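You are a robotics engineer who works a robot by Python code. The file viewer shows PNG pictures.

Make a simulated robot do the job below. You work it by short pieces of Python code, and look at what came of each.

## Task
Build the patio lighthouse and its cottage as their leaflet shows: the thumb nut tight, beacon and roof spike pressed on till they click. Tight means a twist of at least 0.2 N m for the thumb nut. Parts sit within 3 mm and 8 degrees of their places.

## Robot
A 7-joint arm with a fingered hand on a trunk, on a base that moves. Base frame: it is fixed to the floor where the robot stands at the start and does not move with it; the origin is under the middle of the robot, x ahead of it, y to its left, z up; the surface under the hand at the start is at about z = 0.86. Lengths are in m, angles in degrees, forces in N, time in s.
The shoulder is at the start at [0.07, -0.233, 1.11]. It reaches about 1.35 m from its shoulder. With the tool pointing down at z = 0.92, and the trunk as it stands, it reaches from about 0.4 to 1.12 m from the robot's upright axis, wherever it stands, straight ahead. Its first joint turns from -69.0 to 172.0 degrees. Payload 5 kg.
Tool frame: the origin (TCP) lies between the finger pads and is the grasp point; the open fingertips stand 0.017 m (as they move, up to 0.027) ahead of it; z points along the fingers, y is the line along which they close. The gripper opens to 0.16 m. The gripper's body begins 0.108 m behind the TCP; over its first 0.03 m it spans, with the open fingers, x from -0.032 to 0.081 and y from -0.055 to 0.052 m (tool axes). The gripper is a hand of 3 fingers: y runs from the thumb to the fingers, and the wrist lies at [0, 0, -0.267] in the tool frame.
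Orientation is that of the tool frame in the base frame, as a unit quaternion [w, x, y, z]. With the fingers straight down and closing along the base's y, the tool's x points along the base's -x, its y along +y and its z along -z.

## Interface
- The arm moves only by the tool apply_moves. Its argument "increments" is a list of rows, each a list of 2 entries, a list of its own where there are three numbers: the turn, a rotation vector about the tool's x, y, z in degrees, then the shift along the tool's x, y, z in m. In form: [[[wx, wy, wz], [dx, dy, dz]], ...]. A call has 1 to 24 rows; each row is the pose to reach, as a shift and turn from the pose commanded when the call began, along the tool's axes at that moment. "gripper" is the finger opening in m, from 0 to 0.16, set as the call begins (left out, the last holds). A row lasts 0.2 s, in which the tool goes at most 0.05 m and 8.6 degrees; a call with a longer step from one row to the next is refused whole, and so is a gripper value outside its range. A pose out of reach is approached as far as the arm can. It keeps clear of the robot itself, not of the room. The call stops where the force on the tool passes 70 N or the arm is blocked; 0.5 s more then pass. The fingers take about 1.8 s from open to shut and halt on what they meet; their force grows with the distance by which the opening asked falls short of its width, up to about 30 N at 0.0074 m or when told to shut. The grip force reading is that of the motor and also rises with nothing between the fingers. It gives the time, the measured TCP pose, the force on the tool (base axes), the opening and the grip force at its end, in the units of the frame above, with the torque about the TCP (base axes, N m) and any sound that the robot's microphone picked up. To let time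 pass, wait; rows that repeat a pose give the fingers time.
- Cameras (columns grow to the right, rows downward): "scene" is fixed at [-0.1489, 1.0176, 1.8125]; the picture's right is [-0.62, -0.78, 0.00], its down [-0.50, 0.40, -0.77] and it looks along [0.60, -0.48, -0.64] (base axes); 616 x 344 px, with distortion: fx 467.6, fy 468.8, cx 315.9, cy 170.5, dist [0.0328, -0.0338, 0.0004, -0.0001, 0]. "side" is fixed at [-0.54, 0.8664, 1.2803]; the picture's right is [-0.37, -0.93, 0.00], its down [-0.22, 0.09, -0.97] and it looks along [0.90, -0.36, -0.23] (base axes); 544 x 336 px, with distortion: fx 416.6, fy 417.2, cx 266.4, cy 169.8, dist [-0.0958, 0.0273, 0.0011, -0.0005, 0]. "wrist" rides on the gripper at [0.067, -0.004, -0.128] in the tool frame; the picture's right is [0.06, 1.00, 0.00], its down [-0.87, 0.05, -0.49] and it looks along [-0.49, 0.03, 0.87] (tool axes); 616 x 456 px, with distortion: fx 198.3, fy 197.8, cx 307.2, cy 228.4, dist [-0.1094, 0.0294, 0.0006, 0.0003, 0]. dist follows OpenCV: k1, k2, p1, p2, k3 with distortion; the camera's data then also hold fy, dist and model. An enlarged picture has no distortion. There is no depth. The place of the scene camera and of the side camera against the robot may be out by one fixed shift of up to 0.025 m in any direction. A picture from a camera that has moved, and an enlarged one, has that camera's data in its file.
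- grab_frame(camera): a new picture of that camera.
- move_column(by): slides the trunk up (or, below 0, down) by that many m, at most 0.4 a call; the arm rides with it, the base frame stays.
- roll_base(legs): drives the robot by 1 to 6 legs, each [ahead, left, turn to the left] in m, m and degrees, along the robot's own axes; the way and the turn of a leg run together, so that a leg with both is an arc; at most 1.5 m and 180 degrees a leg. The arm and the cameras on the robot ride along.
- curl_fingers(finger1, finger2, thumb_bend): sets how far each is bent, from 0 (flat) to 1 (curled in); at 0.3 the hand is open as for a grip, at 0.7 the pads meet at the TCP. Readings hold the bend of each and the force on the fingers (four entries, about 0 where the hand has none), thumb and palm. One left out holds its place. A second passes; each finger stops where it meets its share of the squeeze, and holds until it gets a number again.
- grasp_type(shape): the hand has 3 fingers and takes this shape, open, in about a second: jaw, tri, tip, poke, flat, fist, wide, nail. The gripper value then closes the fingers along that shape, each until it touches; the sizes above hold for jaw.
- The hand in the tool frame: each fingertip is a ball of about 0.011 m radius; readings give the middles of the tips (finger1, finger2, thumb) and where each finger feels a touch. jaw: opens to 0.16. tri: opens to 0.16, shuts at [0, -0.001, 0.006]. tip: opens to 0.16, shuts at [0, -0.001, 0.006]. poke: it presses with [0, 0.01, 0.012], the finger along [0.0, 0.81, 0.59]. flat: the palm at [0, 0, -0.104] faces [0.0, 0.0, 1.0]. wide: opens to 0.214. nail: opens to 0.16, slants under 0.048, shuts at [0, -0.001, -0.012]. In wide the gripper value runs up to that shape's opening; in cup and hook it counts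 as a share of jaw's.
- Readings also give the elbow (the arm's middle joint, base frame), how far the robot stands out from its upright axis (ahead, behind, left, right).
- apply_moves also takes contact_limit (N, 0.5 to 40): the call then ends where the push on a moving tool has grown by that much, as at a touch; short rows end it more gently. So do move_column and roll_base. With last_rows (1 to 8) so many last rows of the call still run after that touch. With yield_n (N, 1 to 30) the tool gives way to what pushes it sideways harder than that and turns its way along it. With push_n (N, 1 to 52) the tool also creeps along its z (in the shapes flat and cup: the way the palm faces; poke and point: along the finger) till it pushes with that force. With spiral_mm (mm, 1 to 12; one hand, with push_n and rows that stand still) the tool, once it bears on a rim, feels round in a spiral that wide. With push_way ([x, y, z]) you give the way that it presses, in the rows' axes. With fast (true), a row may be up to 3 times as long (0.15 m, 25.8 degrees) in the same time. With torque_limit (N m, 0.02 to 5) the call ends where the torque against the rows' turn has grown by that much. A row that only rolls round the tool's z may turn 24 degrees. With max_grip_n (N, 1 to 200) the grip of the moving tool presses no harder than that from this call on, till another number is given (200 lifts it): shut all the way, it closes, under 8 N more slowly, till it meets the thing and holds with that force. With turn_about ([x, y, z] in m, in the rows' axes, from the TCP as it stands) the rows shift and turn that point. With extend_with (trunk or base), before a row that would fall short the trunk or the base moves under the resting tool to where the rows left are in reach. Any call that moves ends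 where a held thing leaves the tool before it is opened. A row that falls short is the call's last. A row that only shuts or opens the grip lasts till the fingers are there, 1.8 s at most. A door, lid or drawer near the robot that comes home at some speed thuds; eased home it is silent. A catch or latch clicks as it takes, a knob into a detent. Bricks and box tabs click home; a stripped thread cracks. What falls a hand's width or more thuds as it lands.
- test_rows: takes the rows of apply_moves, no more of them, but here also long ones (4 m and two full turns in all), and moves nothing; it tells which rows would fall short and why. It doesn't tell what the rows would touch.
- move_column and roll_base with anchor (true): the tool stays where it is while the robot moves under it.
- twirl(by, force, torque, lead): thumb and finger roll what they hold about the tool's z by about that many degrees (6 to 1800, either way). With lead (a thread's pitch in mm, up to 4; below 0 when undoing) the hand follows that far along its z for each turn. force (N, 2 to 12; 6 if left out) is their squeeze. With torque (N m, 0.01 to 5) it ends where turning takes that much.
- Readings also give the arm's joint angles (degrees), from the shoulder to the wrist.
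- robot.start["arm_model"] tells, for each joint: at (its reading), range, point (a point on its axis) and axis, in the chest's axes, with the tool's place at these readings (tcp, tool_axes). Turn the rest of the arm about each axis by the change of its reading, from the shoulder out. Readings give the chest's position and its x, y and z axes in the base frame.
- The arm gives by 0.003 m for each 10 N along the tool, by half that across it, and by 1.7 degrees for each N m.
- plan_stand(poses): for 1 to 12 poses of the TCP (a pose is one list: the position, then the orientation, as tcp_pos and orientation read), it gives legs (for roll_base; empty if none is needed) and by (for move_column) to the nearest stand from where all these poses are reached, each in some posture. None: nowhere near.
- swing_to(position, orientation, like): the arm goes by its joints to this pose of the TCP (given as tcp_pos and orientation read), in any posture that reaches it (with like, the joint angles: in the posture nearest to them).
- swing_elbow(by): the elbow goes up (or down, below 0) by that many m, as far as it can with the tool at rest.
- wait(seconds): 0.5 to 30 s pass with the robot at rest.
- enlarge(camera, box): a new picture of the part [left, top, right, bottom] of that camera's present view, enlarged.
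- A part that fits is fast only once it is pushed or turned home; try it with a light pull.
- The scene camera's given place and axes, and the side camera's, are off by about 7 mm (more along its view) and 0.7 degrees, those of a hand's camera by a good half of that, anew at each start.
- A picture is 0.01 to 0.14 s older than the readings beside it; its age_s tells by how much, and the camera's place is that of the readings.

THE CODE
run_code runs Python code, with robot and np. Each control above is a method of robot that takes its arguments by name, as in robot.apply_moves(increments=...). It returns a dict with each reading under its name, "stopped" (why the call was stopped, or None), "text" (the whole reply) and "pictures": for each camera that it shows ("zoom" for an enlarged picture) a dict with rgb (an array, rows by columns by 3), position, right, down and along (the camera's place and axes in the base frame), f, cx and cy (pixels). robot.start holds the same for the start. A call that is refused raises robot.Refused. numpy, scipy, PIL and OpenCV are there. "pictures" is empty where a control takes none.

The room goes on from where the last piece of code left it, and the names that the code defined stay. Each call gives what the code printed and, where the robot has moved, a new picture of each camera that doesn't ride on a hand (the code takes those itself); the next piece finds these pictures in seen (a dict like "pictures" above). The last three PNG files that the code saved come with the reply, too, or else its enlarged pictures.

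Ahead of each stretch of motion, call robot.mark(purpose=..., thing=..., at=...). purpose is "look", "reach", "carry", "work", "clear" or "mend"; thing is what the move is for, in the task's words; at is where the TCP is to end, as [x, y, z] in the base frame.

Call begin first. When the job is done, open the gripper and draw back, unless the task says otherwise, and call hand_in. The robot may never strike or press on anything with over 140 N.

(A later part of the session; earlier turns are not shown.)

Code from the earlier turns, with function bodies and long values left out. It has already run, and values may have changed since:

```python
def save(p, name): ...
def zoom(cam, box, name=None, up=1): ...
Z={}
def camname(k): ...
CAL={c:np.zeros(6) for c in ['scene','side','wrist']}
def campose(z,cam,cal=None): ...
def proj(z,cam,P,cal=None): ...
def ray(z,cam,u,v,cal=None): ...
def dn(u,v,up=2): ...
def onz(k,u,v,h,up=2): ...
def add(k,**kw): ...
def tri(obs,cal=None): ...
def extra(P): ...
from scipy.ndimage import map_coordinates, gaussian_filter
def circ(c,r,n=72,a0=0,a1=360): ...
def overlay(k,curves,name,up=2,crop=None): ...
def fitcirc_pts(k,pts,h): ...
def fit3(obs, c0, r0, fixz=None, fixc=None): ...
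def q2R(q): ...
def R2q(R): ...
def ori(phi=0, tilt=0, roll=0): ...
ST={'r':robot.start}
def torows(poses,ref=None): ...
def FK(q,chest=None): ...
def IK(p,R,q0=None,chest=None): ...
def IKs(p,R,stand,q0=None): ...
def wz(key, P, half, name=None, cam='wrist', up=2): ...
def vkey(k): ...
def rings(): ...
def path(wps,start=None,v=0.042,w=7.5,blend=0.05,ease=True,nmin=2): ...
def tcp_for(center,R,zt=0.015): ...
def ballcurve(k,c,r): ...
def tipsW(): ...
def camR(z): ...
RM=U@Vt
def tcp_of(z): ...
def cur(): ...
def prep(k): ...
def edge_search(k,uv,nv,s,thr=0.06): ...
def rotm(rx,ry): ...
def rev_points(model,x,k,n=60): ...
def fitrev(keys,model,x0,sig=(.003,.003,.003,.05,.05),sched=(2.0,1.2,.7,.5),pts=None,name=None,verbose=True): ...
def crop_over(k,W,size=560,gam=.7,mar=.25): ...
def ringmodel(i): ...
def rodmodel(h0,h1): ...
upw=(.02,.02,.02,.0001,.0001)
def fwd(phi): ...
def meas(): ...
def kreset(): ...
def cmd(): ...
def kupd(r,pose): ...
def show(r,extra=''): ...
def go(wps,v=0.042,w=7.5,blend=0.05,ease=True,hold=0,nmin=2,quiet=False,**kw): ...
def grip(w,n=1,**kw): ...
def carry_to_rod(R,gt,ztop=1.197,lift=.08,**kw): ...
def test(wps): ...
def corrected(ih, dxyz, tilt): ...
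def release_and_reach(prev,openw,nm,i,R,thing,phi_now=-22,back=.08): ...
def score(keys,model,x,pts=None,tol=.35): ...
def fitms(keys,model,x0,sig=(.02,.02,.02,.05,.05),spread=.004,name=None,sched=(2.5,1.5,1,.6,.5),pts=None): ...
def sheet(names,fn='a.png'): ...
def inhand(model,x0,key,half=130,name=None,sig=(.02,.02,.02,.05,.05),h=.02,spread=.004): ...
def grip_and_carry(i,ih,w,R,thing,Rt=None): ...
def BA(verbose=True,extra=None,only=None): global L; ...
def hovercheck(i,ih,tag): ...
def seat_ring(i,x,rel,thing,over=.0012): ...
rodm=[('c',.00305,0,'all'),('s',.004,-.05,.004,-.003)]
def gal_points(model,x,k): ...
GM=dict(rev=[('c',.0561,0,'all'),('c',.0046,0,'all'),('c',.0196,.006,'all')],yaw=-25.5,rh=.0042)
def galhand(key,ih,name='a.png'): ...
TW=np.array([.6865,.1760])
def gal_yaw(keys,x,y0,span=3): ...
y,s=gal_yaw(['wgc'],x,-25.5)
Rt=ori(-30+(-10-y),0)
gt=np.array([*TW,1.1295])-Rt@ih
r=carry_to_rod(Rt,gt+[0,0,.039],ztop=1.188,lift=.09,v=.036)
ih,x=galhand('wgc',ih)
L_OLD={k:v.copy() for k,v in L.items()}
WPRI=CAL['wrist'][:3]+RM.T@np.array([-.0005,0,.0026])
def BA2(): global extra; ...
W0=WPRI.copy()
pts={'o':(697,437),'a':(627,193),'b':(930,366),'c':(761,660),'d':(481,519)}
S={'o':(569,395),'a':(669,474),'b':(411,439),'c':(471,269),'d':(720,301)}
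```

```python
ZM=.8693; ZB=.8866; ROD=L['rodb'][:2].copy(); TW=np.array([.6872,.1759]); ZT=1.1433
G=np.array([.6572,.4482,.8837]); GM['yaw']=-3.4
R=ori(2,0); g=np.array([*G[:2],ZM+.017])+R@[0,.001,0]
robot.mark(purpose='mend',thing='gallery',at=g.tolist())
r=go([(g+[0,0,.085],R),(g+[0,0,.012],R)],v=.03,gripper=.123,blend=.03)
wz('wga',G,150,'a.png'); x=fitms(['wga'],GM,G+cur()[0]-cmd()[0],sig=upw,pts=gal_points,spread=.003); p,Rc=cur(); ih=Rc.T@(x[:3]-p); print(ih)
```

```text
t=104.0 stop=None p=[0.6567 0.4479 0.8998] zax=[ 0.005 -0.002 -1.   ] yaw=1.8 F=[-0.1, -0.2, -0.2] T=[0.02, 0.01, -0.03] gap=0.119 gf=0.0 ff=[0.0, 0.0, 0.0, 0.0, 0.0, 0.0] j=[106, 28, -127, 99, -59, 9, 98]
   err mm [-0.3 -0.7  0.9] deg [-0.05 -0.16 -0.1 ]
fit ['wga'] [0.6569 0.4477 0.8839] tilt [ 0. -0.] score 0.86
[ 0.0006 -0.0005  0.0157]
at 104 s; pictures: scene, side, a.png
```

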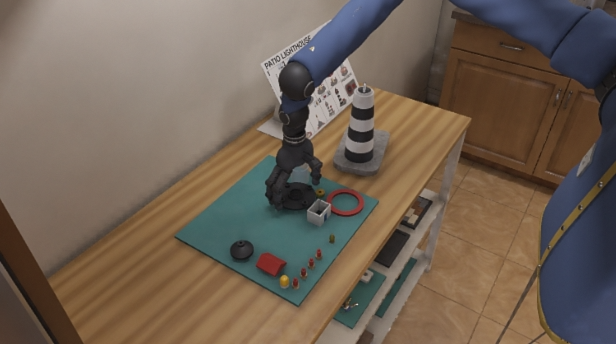

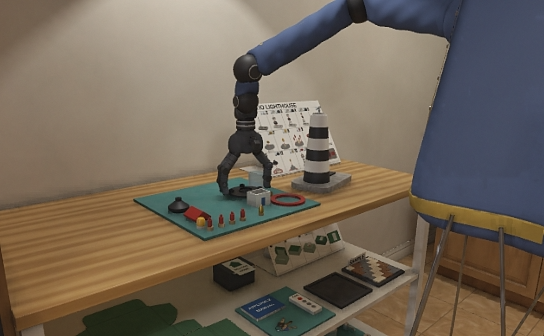

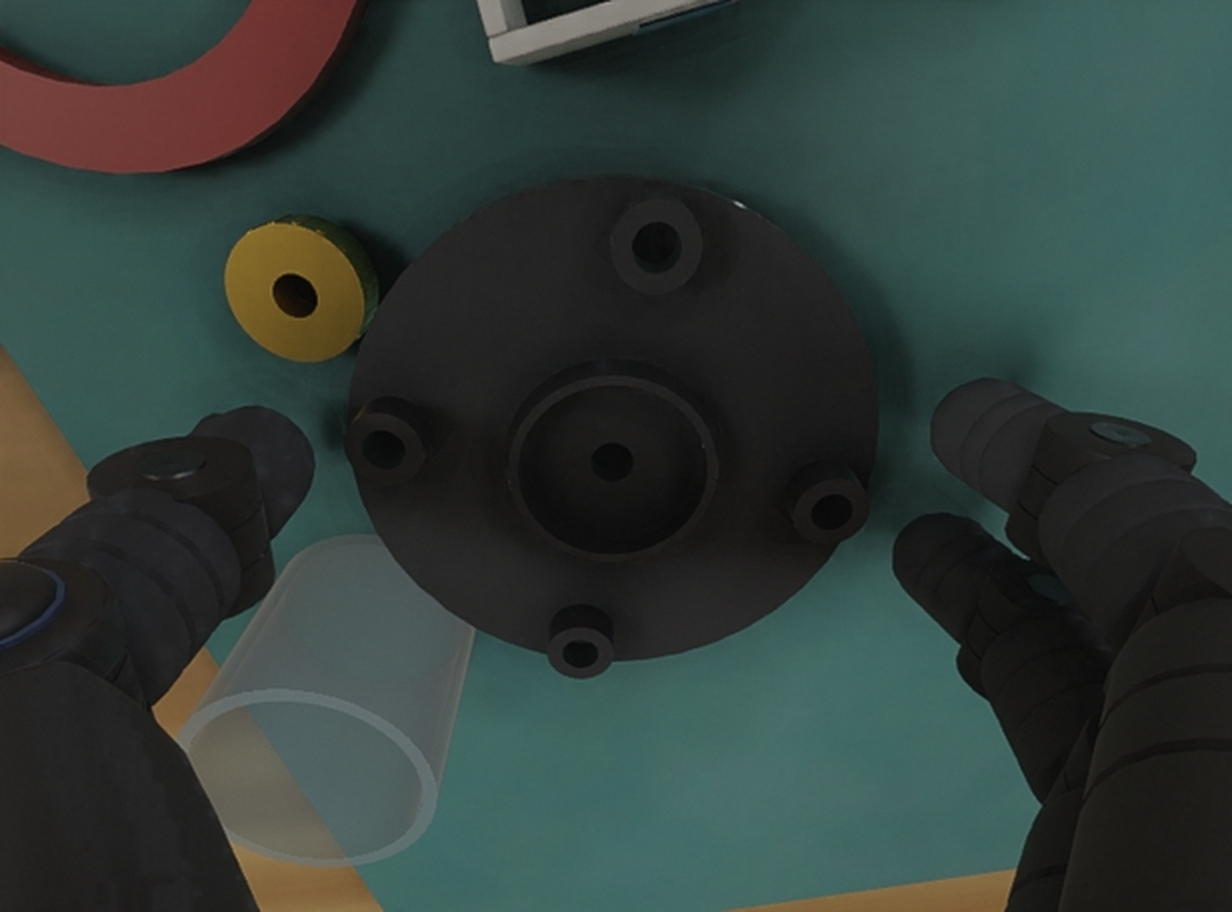

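```python
p,Rc=cmd()
r=go([(p+Rc@[.0003,.0005,.0175],Rc)],v=.0025,contact_limit=2.5,ease=False)
wz('wga',G,150,None); x=fitms(['wga'],GM,G+cur()[0]-cmd()[0],sig=upw,pts=gal_points,spread=.003); p,Rc=cur(); ih=Rc.T@(x[:3]-p); print(ih, r['fingertips'])
```

```text
t=106.0 stop=stopped in row 8: the force on the tool changed by as much as was asked; the commanded pose now lies on the row's line, as far along as the tool got p=[0.6556 0.4478 0.8871] zax=[ 0.005  0.    -1.   ] yaw=1.8 F=[-0.6, -0.5, 0.2] T=[0.0, 0.02, 0.0] gap=0.1191 gf=0.1 ff=[0.0, 0.1, 0.0, 0.0, 0.0, 0.1] j=[105, 28, -127, 99, -58, 8, 98]
   > stopped in row 8: the force on the tool changed by as much as was asked; the commanded pose now lies on the row's line, as far along as the tool got
   err mm [-1.1 -1.2  5.4] deg [ 0.05 -0.14 -0.11]
fit ['wga'] [0.656  0.4466 0.8838] tilt [ 0. -0.] score 0.83
[ 0.0001 -0.0006  0.0029] [[0.0149, 0.0731, 0.0072], [-0.0151, 0.0729, 0.0059], [0.0003, -0.0725, 0.0048]]
at 106 s; pictures: scene, side, 494_zoom.png
```

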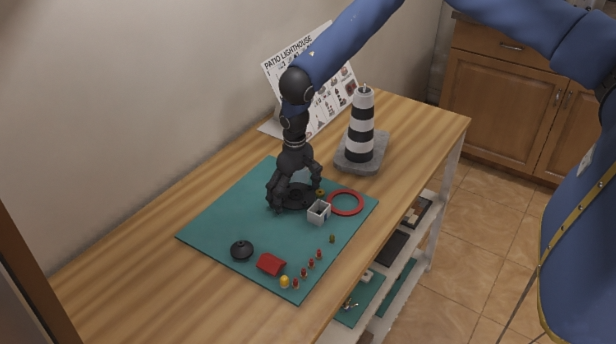

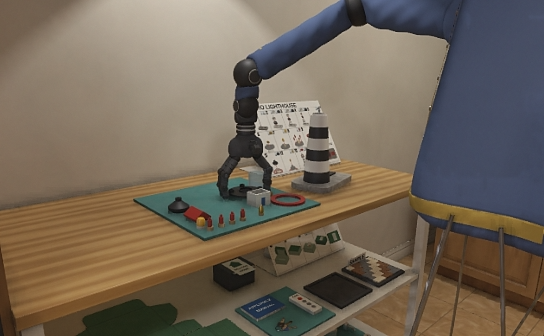

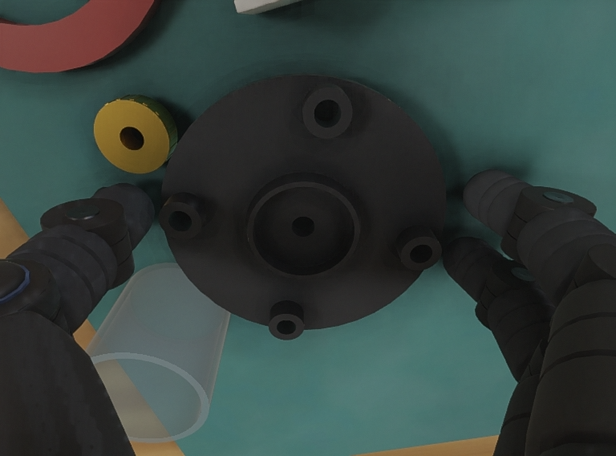

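```python
r=grip(0.1035); print(r['fingertips'])
ih,x=galhand('wgc',ih,None); print(ih)
p,Rc=cmd()
if r['finger forces'][4]>4:
    robot.mark(purpose='carry',thing='gallery',at=[*TW,1.131])
    r=go([(p+[-.002,.002,.018],Rc)],v=.007); print(r['fingertips'])
    ih,x=galhand('wgc',ih); print(ih)
    wz('dga',[*G[:2],.91],52,'b.png',cam='side')
```

```text
t=107.5 stop=None p=[0.6555 0.4498 0.8875] zax=[ 0.004  0.003 -1.   ] yaw=1.8 F=[0.21, 0.74, 1.34] T=[0.08, 0.02, -0.03] gap=0.103 gf=5.7 ff=[6.0, 5.2, 0.0, 0.0, 9.1, 0.0] j=[105, 28, -127, 99, -58, 8, 98]
   > touch: [[0.0133, 0.0569, 0.0099], [-0.0142, 0.0542, 0.0073], [-0.0008, -0.056, 0.005]]
[[0.0153, 0.0616, 0.0076], [-0.0152, 0.0619, 0.0063], [-0.0005, -0.0654, 0.0045]]
fit ['wgc'] [0.6569 0.4492 0.8846] tilt [ 0.2 -0.1] score 0.8
[-0.0003 -0.0002  0.0031]
t=109.0 stop=None p=[0.6525 0.4507 0.9054] zax=[ 0.003  0.002 -1.   ] yaw=1.9 F=[-0.8, 0.8, -1.1] T=[0.04, 0.0, 0.01] gap=0.1033 gf=1.8 ff=[1.9, 1.8, 0.0, 0.0, 3.7, 0.0] j=[106, 28, -126, 100, -59, 9, 98]
   > touch: [[0.0112, 0.0532, 0.0054], [-0.0142, 0.053, 0.0051], [-0.0015, -0.0559, 0.0052]]
   err mm [-0.4 -0.   0. ] deg [0.   0.03 0.04]
[[0.015, 0.0616, 0.0063], [-0.0159, 0.0623, 0.006], [0.0002, -0.0654, 0.0047]]
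fit ['wgc'] [0.6542 0.449  0.9026] tilt [0.3 0.5] score 0.78
[-0.0004 -0.0008  0.0034]
at 109 s; pictures: scene, side, a.png, b.png
```

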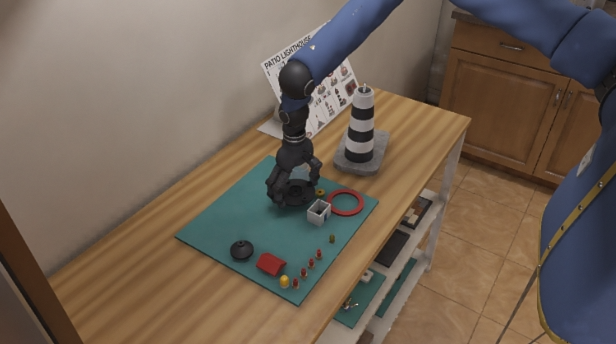

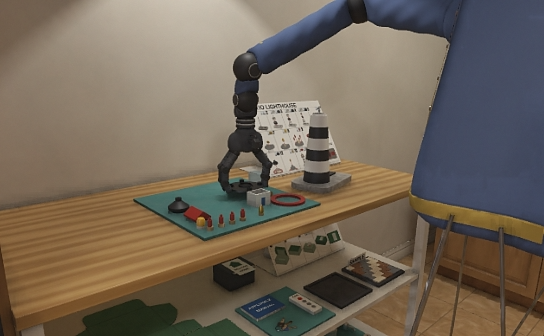

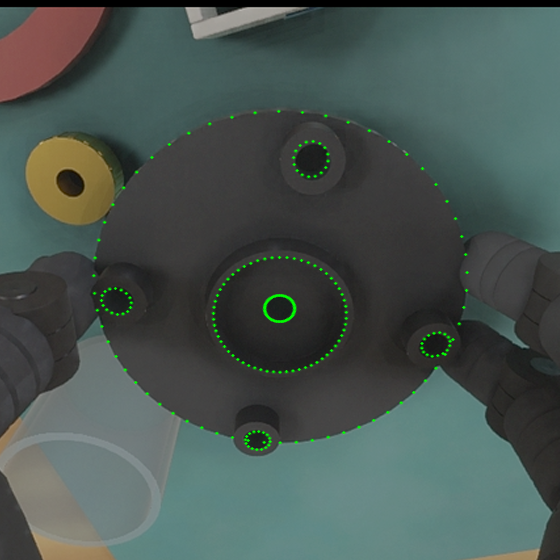

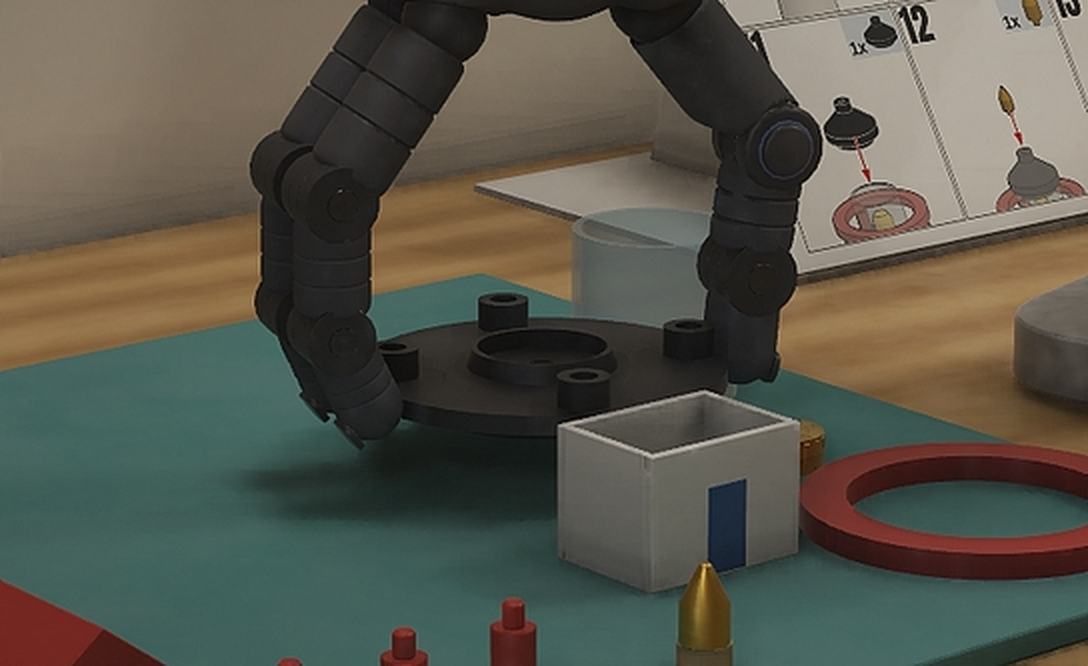

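```python
r=grip(0.0998,n=2); print(r['fingertips'])
ih,x=galhand('wgc',ih); print(ih)
```

```text
t=110.1 stop=None p=[0.6525 0.4506 0.9055] zax=[ 0.003  0.002 -1.   ] yaw=1.9 F=[0.08, -0.02, -0.99] T=[0.0, 0.01, -0.01] gap=0.1012 gf=6.3 ff=[4.6, 4.8, 0.0, 0.0, 9.4, 0.1] j=[106, 28, -126, 100, -59, 9, 98]
   > touch: [[0.0129, 0.0524, 0.006], [-0.0137, 0.0532, 0.0059], [-0.0011, -0.0556, 0.0049]]
[[0.015, 0.0616, 0.0063], [-0.0157, 0.0613, 0.0059], [-0.0001, -0.0656, 0.0057]]
fit ['wgc'] [0.6543 0.449  0.9032] tilt [0.2 0.4] score 0.78
[-0.0005 -0.0008  0.0029]
at 110 s; pictures: scene, side, a.png
```

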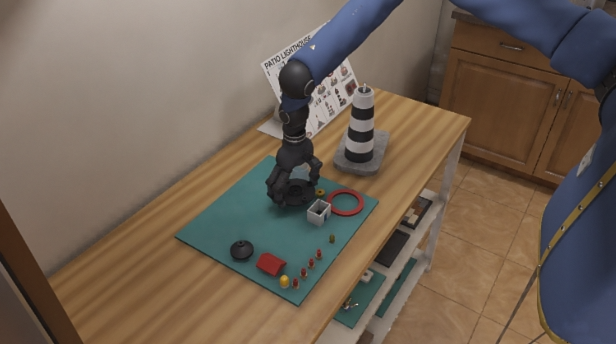

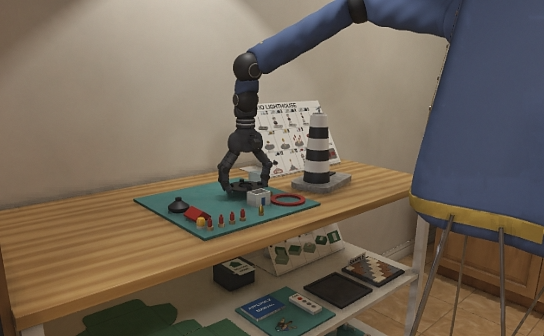

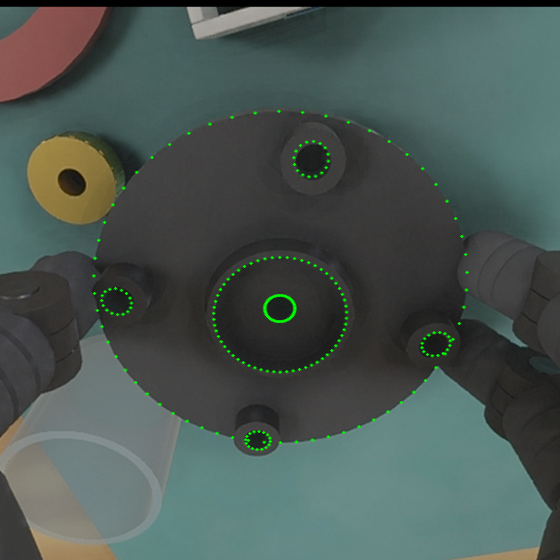

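```python
y,s=gal_yaw(['wgc'],x,-3.4); print(y,s)
p,Rc=cmd()
r=go([(p+[-.004,.002,.065],Rc)],v=.02); print(r['fingertips'])
ih2,x=galhand('wgc',ih,None); print(ih2)
assert r['finger forces'][4]>3.5 and abs(ih2[2]-ih[2])<.0012 and np.abs(x[3:]).max()<.03
ih=ih2
Rt=ori(1.9+(-10-y),0); gt=np.array([*TW,1.1275])-Rt@ih
r=carry_to_rod(Rt,gt+[0,0,.038],ztop=1.182,lift=.05,v=.028); print(r['fingertips'])
GM['yaw']=-10
ih,x=galhand('wgc',ih); print(ih, cmd()[0]+cmd()[1]@ih)
wz('dgb',[*TW,1.15],45,'b.png',cam='side'); wz('sgb',[*TW,1.14],52,'c.png',cam='scene')
```

```text
-3.9999999999999982 0.6532258064516129
t=111.8 stop=None p=[0.6507 0.4523 0.9713] zax=[ 0.004  0.001 -1.   ] yaw=1.8 F=[-0.5, -1.4, -1.0] T=[0.0, 0.04, 0.04] gap=0.1017 gf=8.5 ff=[4.8, 4.8, 0.1, 0.0, 9.6, 0.0] j=[110, 29, -124, 102, -63, 12, 99]
   > touch: [[0.0122, 0.053, 0.0076], [-0.0141, 0.053, 0.0072], [-0.0012, -0.0555, 0.0049]]
   err mm [ 0.6 -0.2  0.3] deg [-0.01  0.    0.  ]
[[0.0149, 0.0605, 0.0067], [-0.0157, 0.0613, 0.0059], [-0.0001, -0.0656, 0.0057]]
fit ['wgc'] [0.6518 0.451  0.9679] tilt [0. 0.] score 0.75
[-0.0007 -0.0009  0.0035]
t=115.6 stop=None p=[0.6865 0.1765 1.1692] zax=[-0.002 -0.006 -1.   ] yaw=-3.7 F=[-0.1, 0.0, -1.1] T=[-0.01, -0.02, 0.01] gap=0.1018 gf=7.8 ff=[4.1, 4.4, 0.1, 0.0, 8.3, 0.0] j=[135, 55, -129, 114, -80, 21, 87]
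   > touch: [[0.012, 0.0525, 0.0069], [-0.0138, 0.0527, 0.0059], [-0.0012, -0.0557, 0.0053]]
   err mm [-0.1 -0.2  0.1] deg [-0.1   0.04  0.11]
[[0.015, 0.0612, 0.0065], [-0.0152, 0.0615, 0.0057], [-0.0001, -0.0656, 0.0057]]
fit ['wgc'] [0.6882 0.1753 1.1655] tilt [-0.6  0.6] score 0.81
[-0.001  -0.0007  0.0035] [0.6874 0.1759 1.1657]
at 116 s; pictures: scene, side, a.png, b.png, c.png
```

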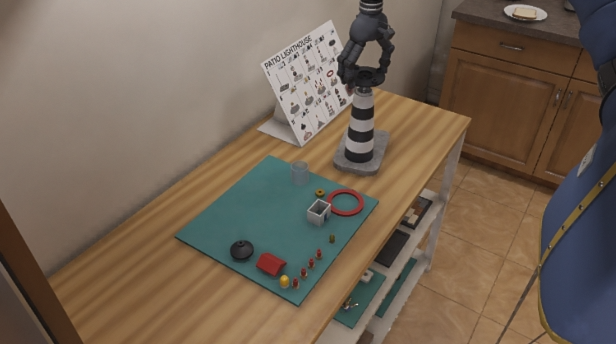

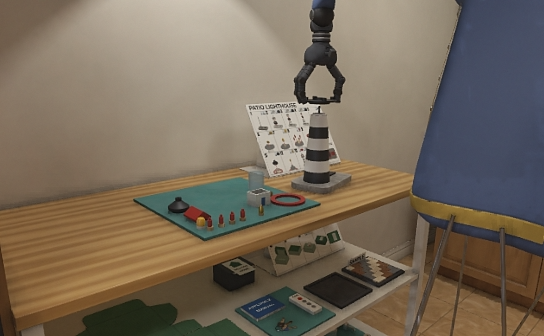

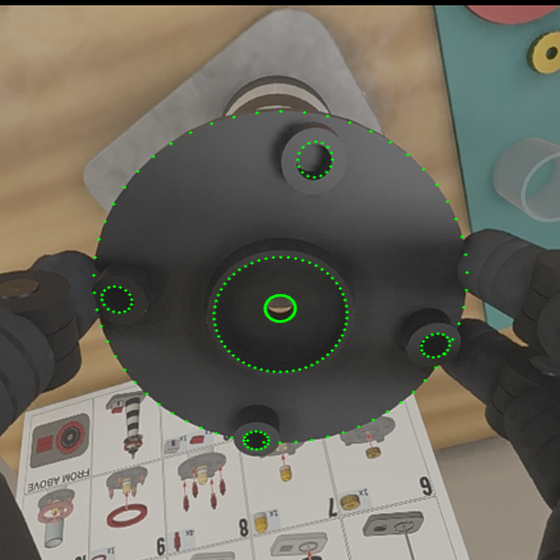

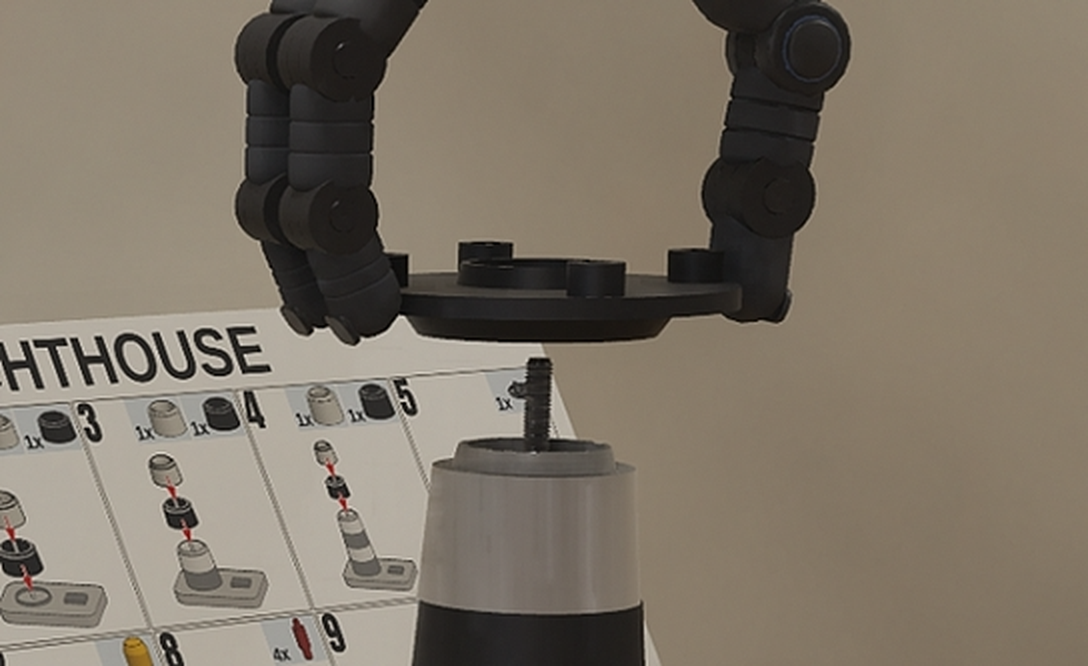

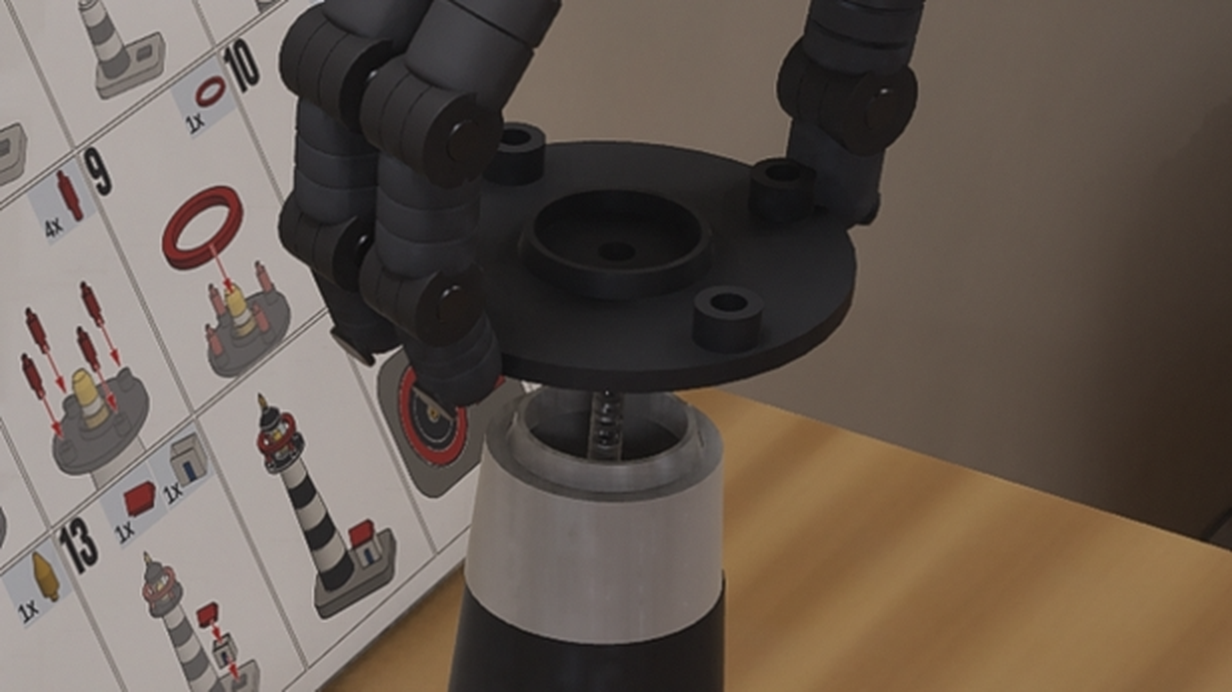

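```python
GMf=dict(rev=[('c',.0561,0,(-70,100),'s'),('c',.0561,-.006,(-50,80)),('c',.0046,0,'all','s'),('c',.0196,.006,'all','s'),('c',.0561,0,(-40,70),'d')],yaw=-10,rh=.0042)
xg=fitms(['sgb','dgb'],GMf,np.r_[.6875,.1762,1.1657,x[3:]],sig=(.003,.003,.003,.005,.005),pts=gal_points,spread=.0015,name='a.png',sched=(1.5,1,.6,.5))
xr=fitms(['sgb','dgb'],[('s',.004,-.022,.004,-.003,'d'),('s',.004,-.036,.004,-.022,'s')],[*TW,ZT],sig=(.003,.003,.0001,.0001,.0001),spread=.0015,name='b.png',sched=(1.5,1,.6,.5))
xw3=fitms(['sgb','dgb'],[('c',.0316,0,'near'),('c',.0287,.038,(-100,100)),('s',.0316,0,.0287,.038)],[*TW,1.076],sig=(.003,.003,.002,.0001,.0001),spread=.0015)
print('gal-rod',((xg[:2]-xr[:2])*1000).round(1),'gal-W3',((xg[:2]-xw3[:2])*1000).round(1))
print('hole centre',tri([('sgb',*dn(617,251))]+[('dgb',*dn(541,281))]))
for nm,u in (('side',[.488,.873]),('scene',[.708,.706])): print(nm,'lateral',round((xg[:2]-xr[:2])@np.array(u)*1000,2))
```

```text
fit ['sgb', 'dgb'] [0.6891 0.1766 1.1649] tilt [-0.7  0.3] score 0.7
fit ['sgb', 'dgb'] [0.6875 0.1767 1.1433] tilt [-0.  0.] score 0.65
fit ['sgb', 'dgb'] [0.6889 0.1758 1.0752] tilt [ 0. -0.] score 0.88
gal-rod [ 1.6 -0.1] gal-W3 [0.2 0.8]
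hole centre [0.6888 0.1763 1.1653]
side lateral 0.73
scene lateral 1.09
at 116 s; pictures: a.png, b.png
```

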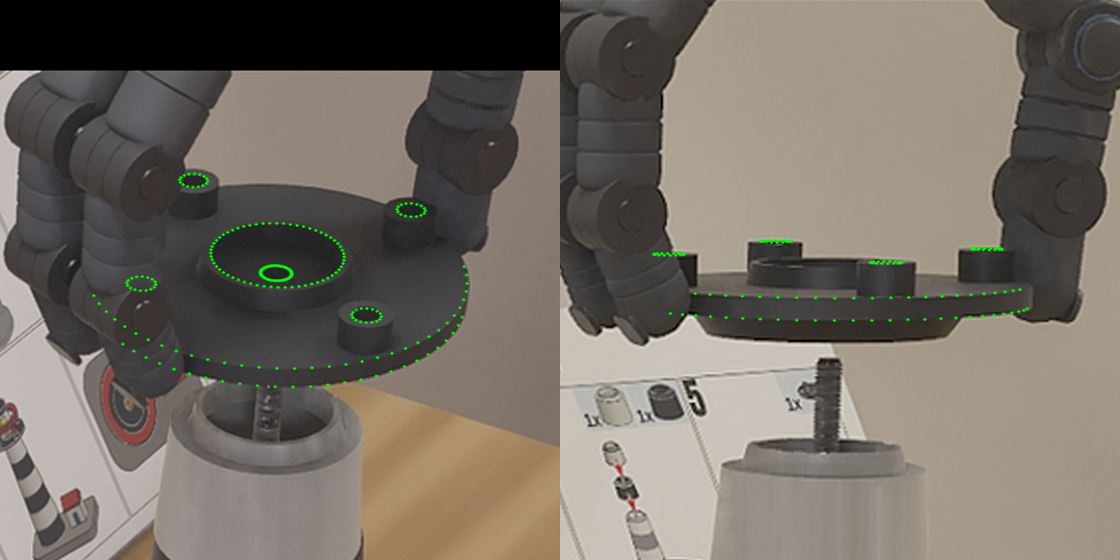

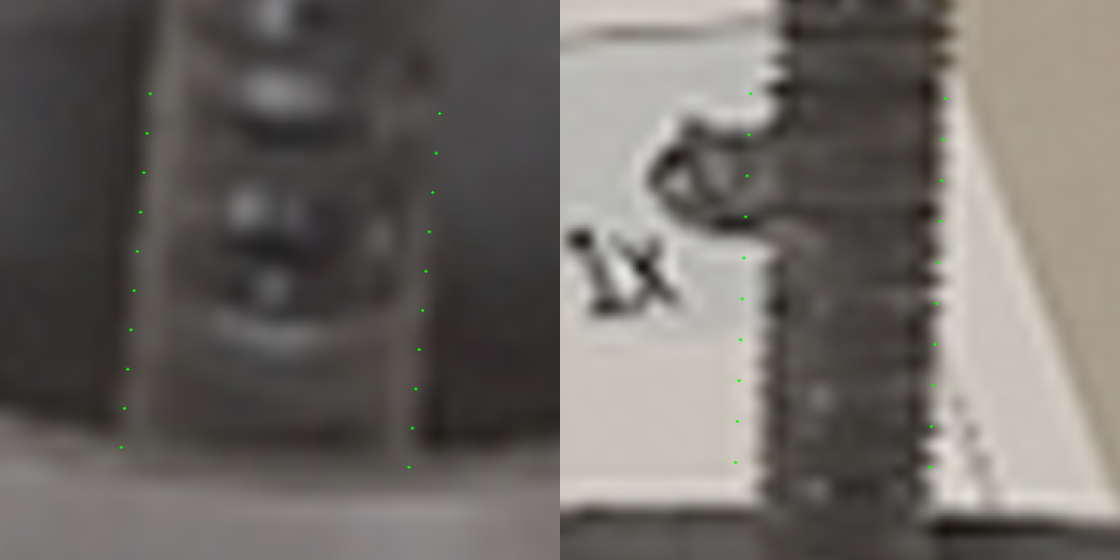

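```python
tl=[-.0105,.008]
a=corrected(ih,[-.0006,-.0011,-.008],tl); b=corrected(ih,[-.0006,-.0011,-.0385],tl)
robot.mark(purpose='carry',thing='gallery',at=b[0].tolist())
r=go([a,b],v=.004,blend=.002,contact_limit=3)
ih,x=galhand('wgc',ih); print(ih, cmd()[0]+cmd()[1]@ih)
wz('dgb',[*TW,1.13],45,'b.png',cam='side')
```

```text
t=118.7 stop=stopped in row 12: the force on the tool changed by as much as was asked; the commanded pose now lies on the row's line, as far along as the tool got p=[0.6866 0.1751 1.1316] zax=[ 0.007  0.009 -1.   ] yaw=-3.8 F=[-2.9, 1.7, -1.5] T=[0.03, -0.01, 0.03] gap=0.1019 gf=8.3 ff=[5.0, 5.4, 0.0, 0.0, 8.3, 0.0] j=[132, 56, -130, 115, -77, 18, 87]
   > touch: [[0.0116, 0.0531, 0.0056], [-0.0143, 0.0542, 0.0059], [-0.0014, -0.0554, 0.0048]]
   > stopped in row 12: the force on the tool changed by as much as was asked; the commanded pose now lies on the row's line, as far along as the tool got
   err mm [ 0.7 -0.4  1. ] deg [ 0.04 -0.01  0.2 ]
fit ['wgc'] [0.689  0.1744 1.1288] tilt [ 0.5 -0.1] score 0.75
[-0.0008 -0.0003  0.0036] [0.6874 0.1748 1.128 ]
at 119 s; pictures: scene, side, a.png, b.png
```

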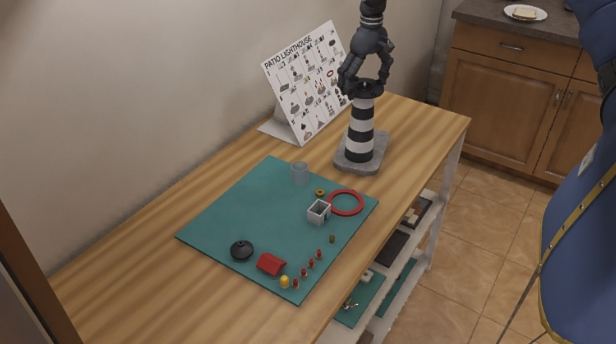

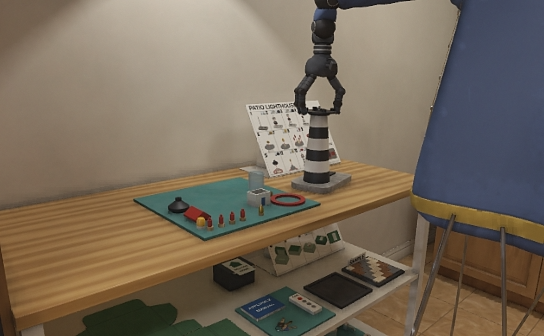

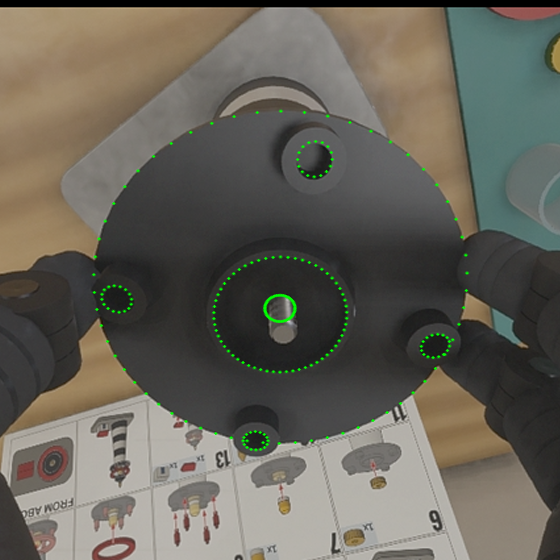

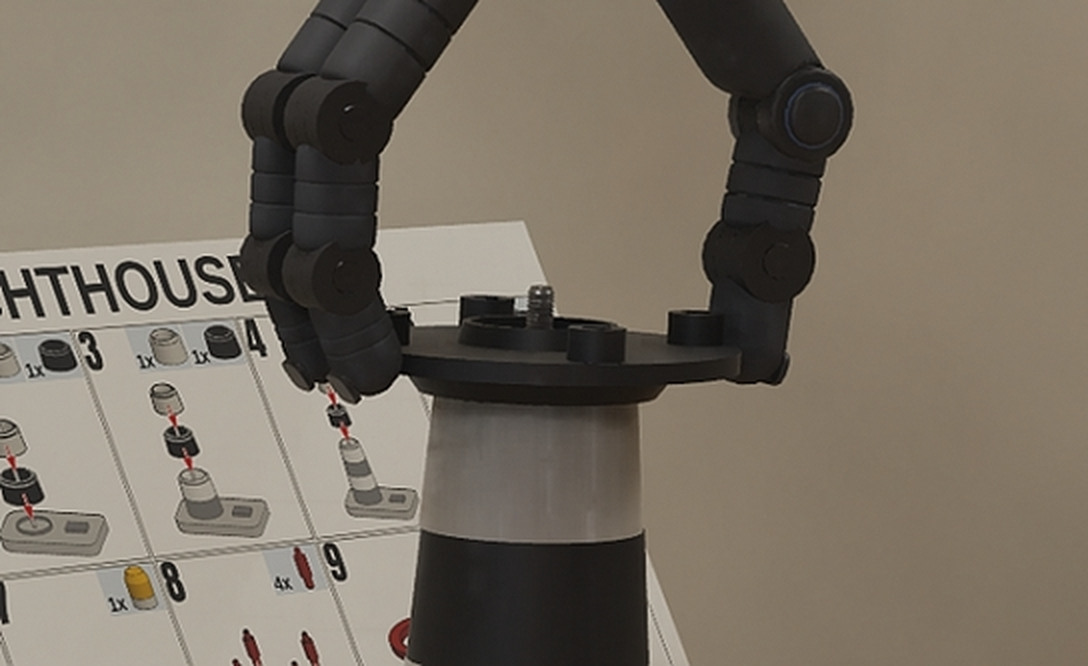

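```python
p,Rc=cmd()
robot.mark(purpose='clear',thing='gallery',at=(p+[-.01,.05,.05]).tolist())
grip(.125)
r=go([(p+[0,0,.048],Rc),(p+[-.015,.075,.05],Rc)],blend=.02,v=.03)
NUT=np.array([.6284,.3822,.8808])
robot.mark(purpose='reach',thing='thumb nut',at=[*NUT[:2],ZM+.012])
r=robot.grasp_type(shape='nail'); ST['r']=r; kupd(r,cmd()); show(r); print(r['fingertips'],r['bend'])
wz('dgb',[*TW,1.13],45,'b.png',cam='side'); wz('sgb',[*TW,1.13],52,'c.png',cam='scene')
wz('wt1',[*TW,1.13],110,'a.png')
```

```text
t=120.0 stop=None p=[0.6875 0.1757 1.1325] zax=[ 0.008  0.008 -1.   ] yaw=-3.8 F=[-0.79, 0.79, -0.2] T=[0.01, -0.03, 0.01] gap=0.1229 gf=0.1 ff=[0.1, 0.1, 0.1, 0.1, 0.0, 0.0] j=[132, 56, -130, 115, -77, 18, 87]
t=121.9 stop=None p=[0.6714 0.2489 1.1817] zax=[ 0.007  0.008 -1.   ] yaw=-3.8 F=[1.0, 0.0, 0.6] T=[0.03, -0.01, 0.0] gap=0.1229 gf=0.0 ff=[0.1, 0.0, 0.0, 0.0, 0.0, 0.0] j=[132, 48, -126, 113, -77, 23, 93]
   err mm [-0.1 -0.5  0. ] deg [-0.02  0.01 -0.01]
t=122.8 stop=None p=[0.6713 0.2492 1.1818] zax=[ 0.006  0.01  -1.   ] yaw=-3.7 F=[-0.4, 0.3, 0.0] T=[-0.01, 0.02, -0.02] gap=0.1587 gf=0.0 ff=[0.0, 0.0, 0.0, 0.0, 0.0, 0.0] j=[132, 48, -126, 113, -77, 23, 93]
[[0.0152, 0.0909, 0.0073], [-0.015, 0.0899, 0.0058], [-0.0003, -0.091, 0.0047]] [0.3, 0.3, 0.31]
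at 123 s; pictures: scene, side, b.png, c.png, a.png
```

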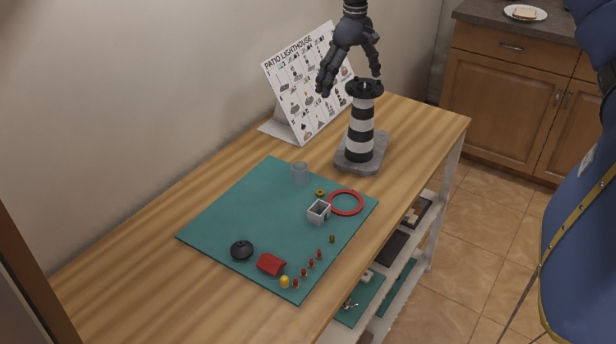

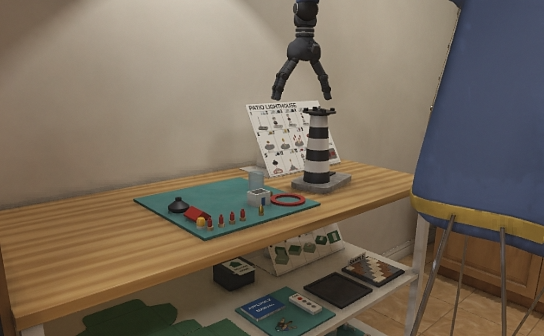

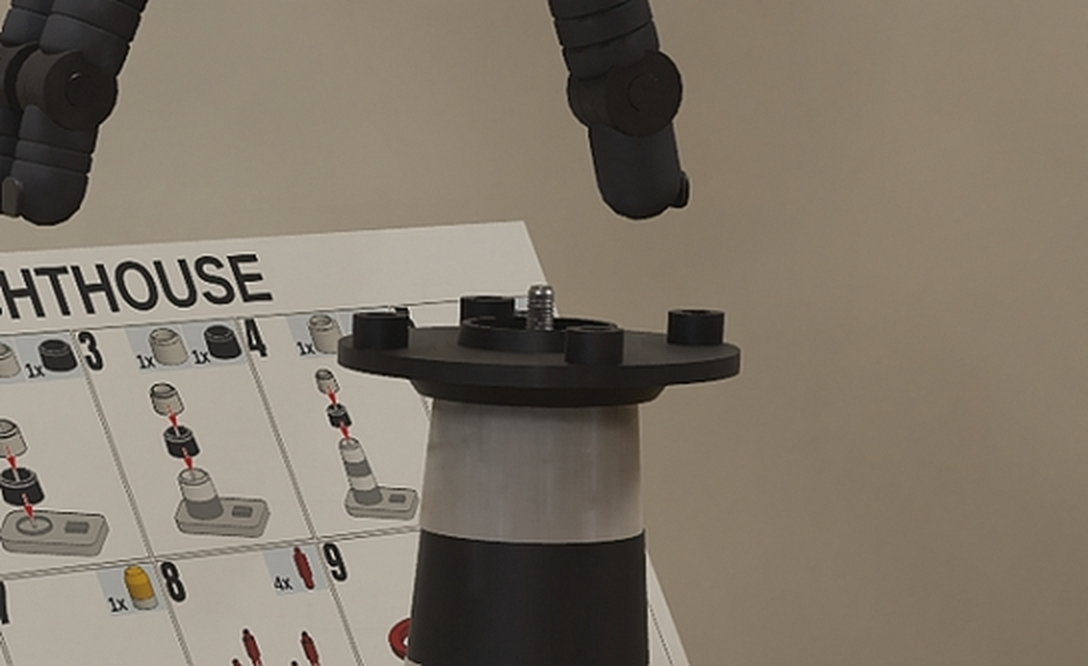

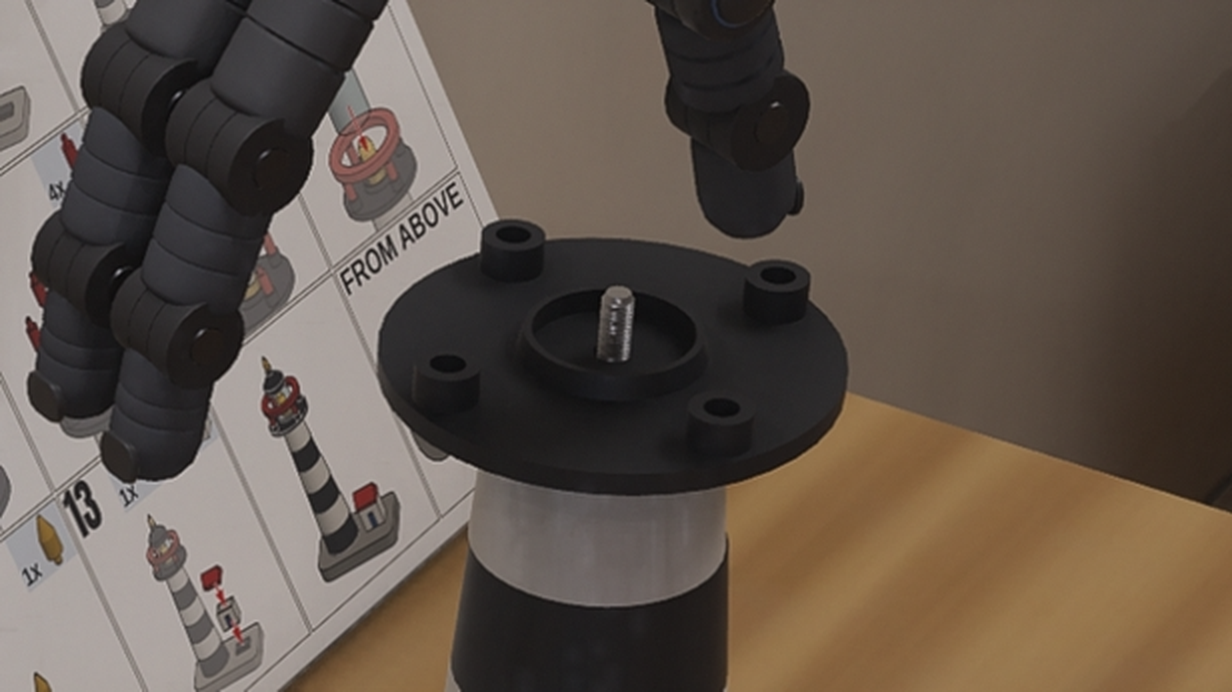

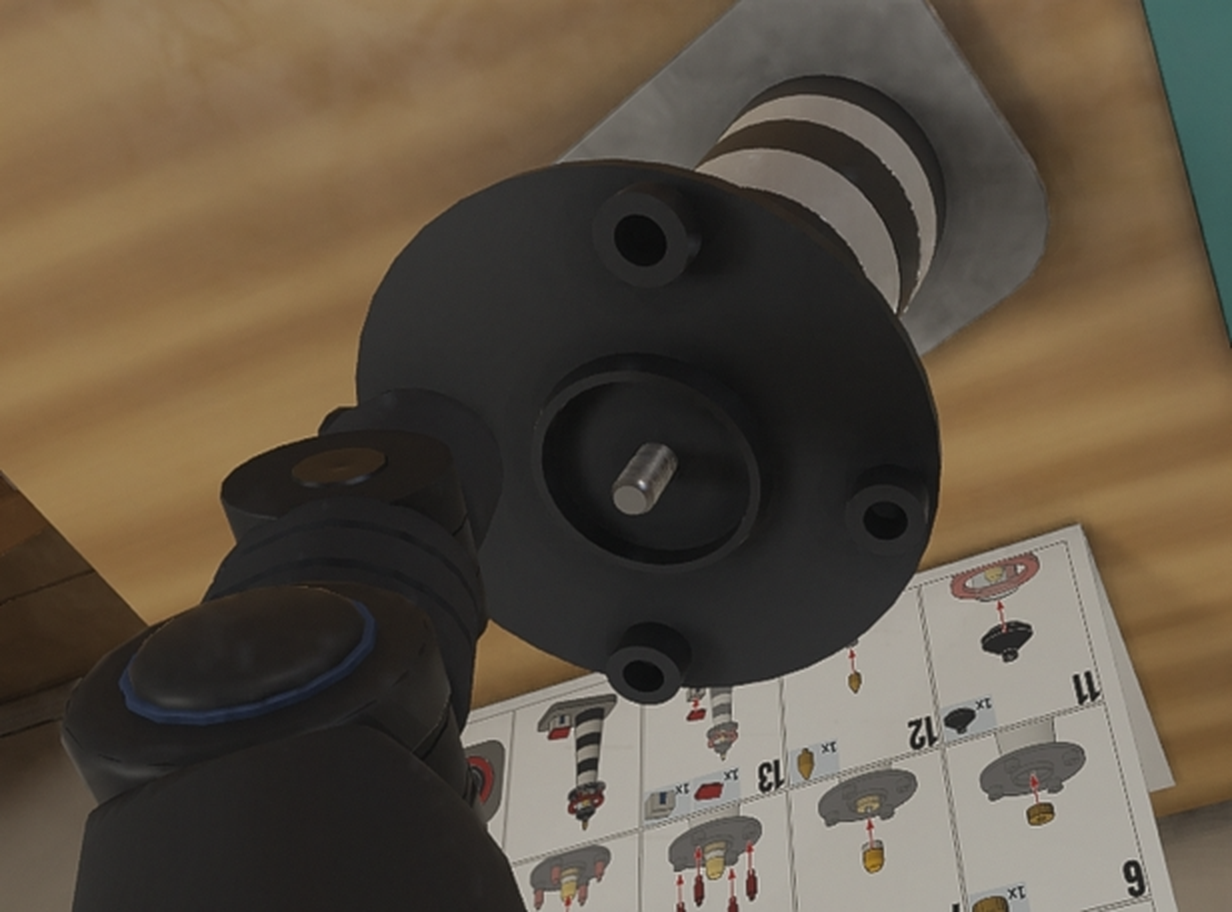

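```python
GMf=dict(rev=[('c',.0561,0,(-100,100),'s'),('c',.0561,-.006,(-80,80)),('c',.0196,.006,'all','sw'),('c',.0561,0,(-80,80),'d'),('c',.0561,0,'all','w')],yaw=-10,rh=.0042)
xg=fitms(['sgb','dgb'],GMf,[.6885,.1755,1.1275],sig=(.003,.003,.003,.01,.01),pts=gal_points,spread=.0015,sched=(1.5,1,.6,.5))
print('yaw',gal_yaw(['sgb'],xg,-10))
rt=tri([('sgb',*dn(619,292)),('dgb',*dn(541,286))]); print('rod top fixed',rt, rt-xg[:3])
xw=fitms(['wt1'],GMf,np.r_[.6875,.1755,1.1275]+cur()[0]-cmd()[0],sig=(.003,.003,.003,.01,.01),pts=gal_points,spread=.002,name='a.png'); print('yaw',gal_yaw(['wt1'],xw,-10))
rw=onz('wt1',630,499,xw[2]+rt[2]-xg[2]); print('rod top wrist',rw,rw-xw[:3],'gallery by cmd',xw[:3]-cur()[0]+cmd()[0])
# thread pitch from the earlier close view
zs=np.arange(-.026,-.003,.00005); cp,_=campose(Z['wr'],'wrist'); xr=fitms(['wr'],rodm,[.6885,.1762,1.143],sig=(.003,.003,.0012,.0001,.0001),spread=.0015,sched=(1.5,.8,.4,.25))
a0=np.arctan2(*(cp[:2]-xr[:2])[::-1]); pr=0
for da in (-.6,-.3,0,.3,.6):
    uv=proj(Z['wr'],'wrist',np.c_[np.full(len(zs),xr[0]+.004*np.cos(a0+da)),np.full(len(zs),xr[1]+.004*np.sin(a0+da)),xr[2]+zs])
    v=map_coordinates(Z['wr']['rgb'].mean(2),[uv[:,1],uv[:,0]],order=1); v=v-gaussian_filter(v,40); pr=pr+np.abs(np.fft.rfft(v*np.hanning(len(v)),8192))
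fr=np.fft.rfftfreq(8192,.05); m=(fr>.3)&(fr<1.5); print('pitch mm',1/fr[m][pr[m].argmax()])
R=ori(0,0); g=np.array([*NUT[:2],ZM+.045]); p,Rc=cmd()
r=go([(np.array([.65,.31,1.16]),R),(g+[0,0,.1],R),(g,R)],gripper=.038); print(r['fingertips'],r['bend'])
wz('wn',NUT,110,'b.png'); wz('dn',g,45,None,cam='side'); overlay('dn',[ballcurve('dn',t,.011) for t in [cmd()[0]+cmd()[1]@np.array(t) for t in r['fingertips']]],'c.png')
```

```text
fit ['sgb', 'dgb'] [0.6889 0.1756 1.1276] tilt [-0.3 -0.5] score 0.67
yaw (np.float64(-10.20000000000001), np.float64(0.6129032258064516))
rod top fixed [0.6884 0.1757 1.1441] [-0.0006  0.0001  0.0164]
fit ['wt1'] [0.6873 0.1758 1.1293] tilt [-0.  0.] score 0.69
yaw (np.float64(-10.600000000000009), np.float64(0.4032258064516129))
rod top wrist [0.6865 0.1761 1.1457] [-0.0008  0.0003  0.0164] gallery by cmd [0.6865 0.1769 1.129 ]
fit ['wr'] [0.6882 0.1759 1.1423] tilt [-0.  0.] score 0.99
pitch mm 1.2720496894409938
t=125.3 stop=None p=[0.6296 0.3828 0.9148] zax=[-0.001  0.001 -1.   ] yaw=-0.2 F=[-0.6, -0.9, 0.6] T=[0.0, -0.01, 0.01] gap=0.0432 gf=0.1 ff=[0.0, 0.0, 0.0, 0.1, 0.0, 0.0] j=[107, 35, -127, 108, -61, 5, 101]
   err mm [0.7 0.3 0.3] deg [ 0.02  0.01 -0.08]
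[[0.0146, 0.0285, -0.0117], [-0.0151, 0.0286, -0.012], [-0.0003, -0.035, -0.0108]] [0.66, 0.65, 0.5]
at 125 s; pictures: scene, side, a.png, b.png, c.png
```

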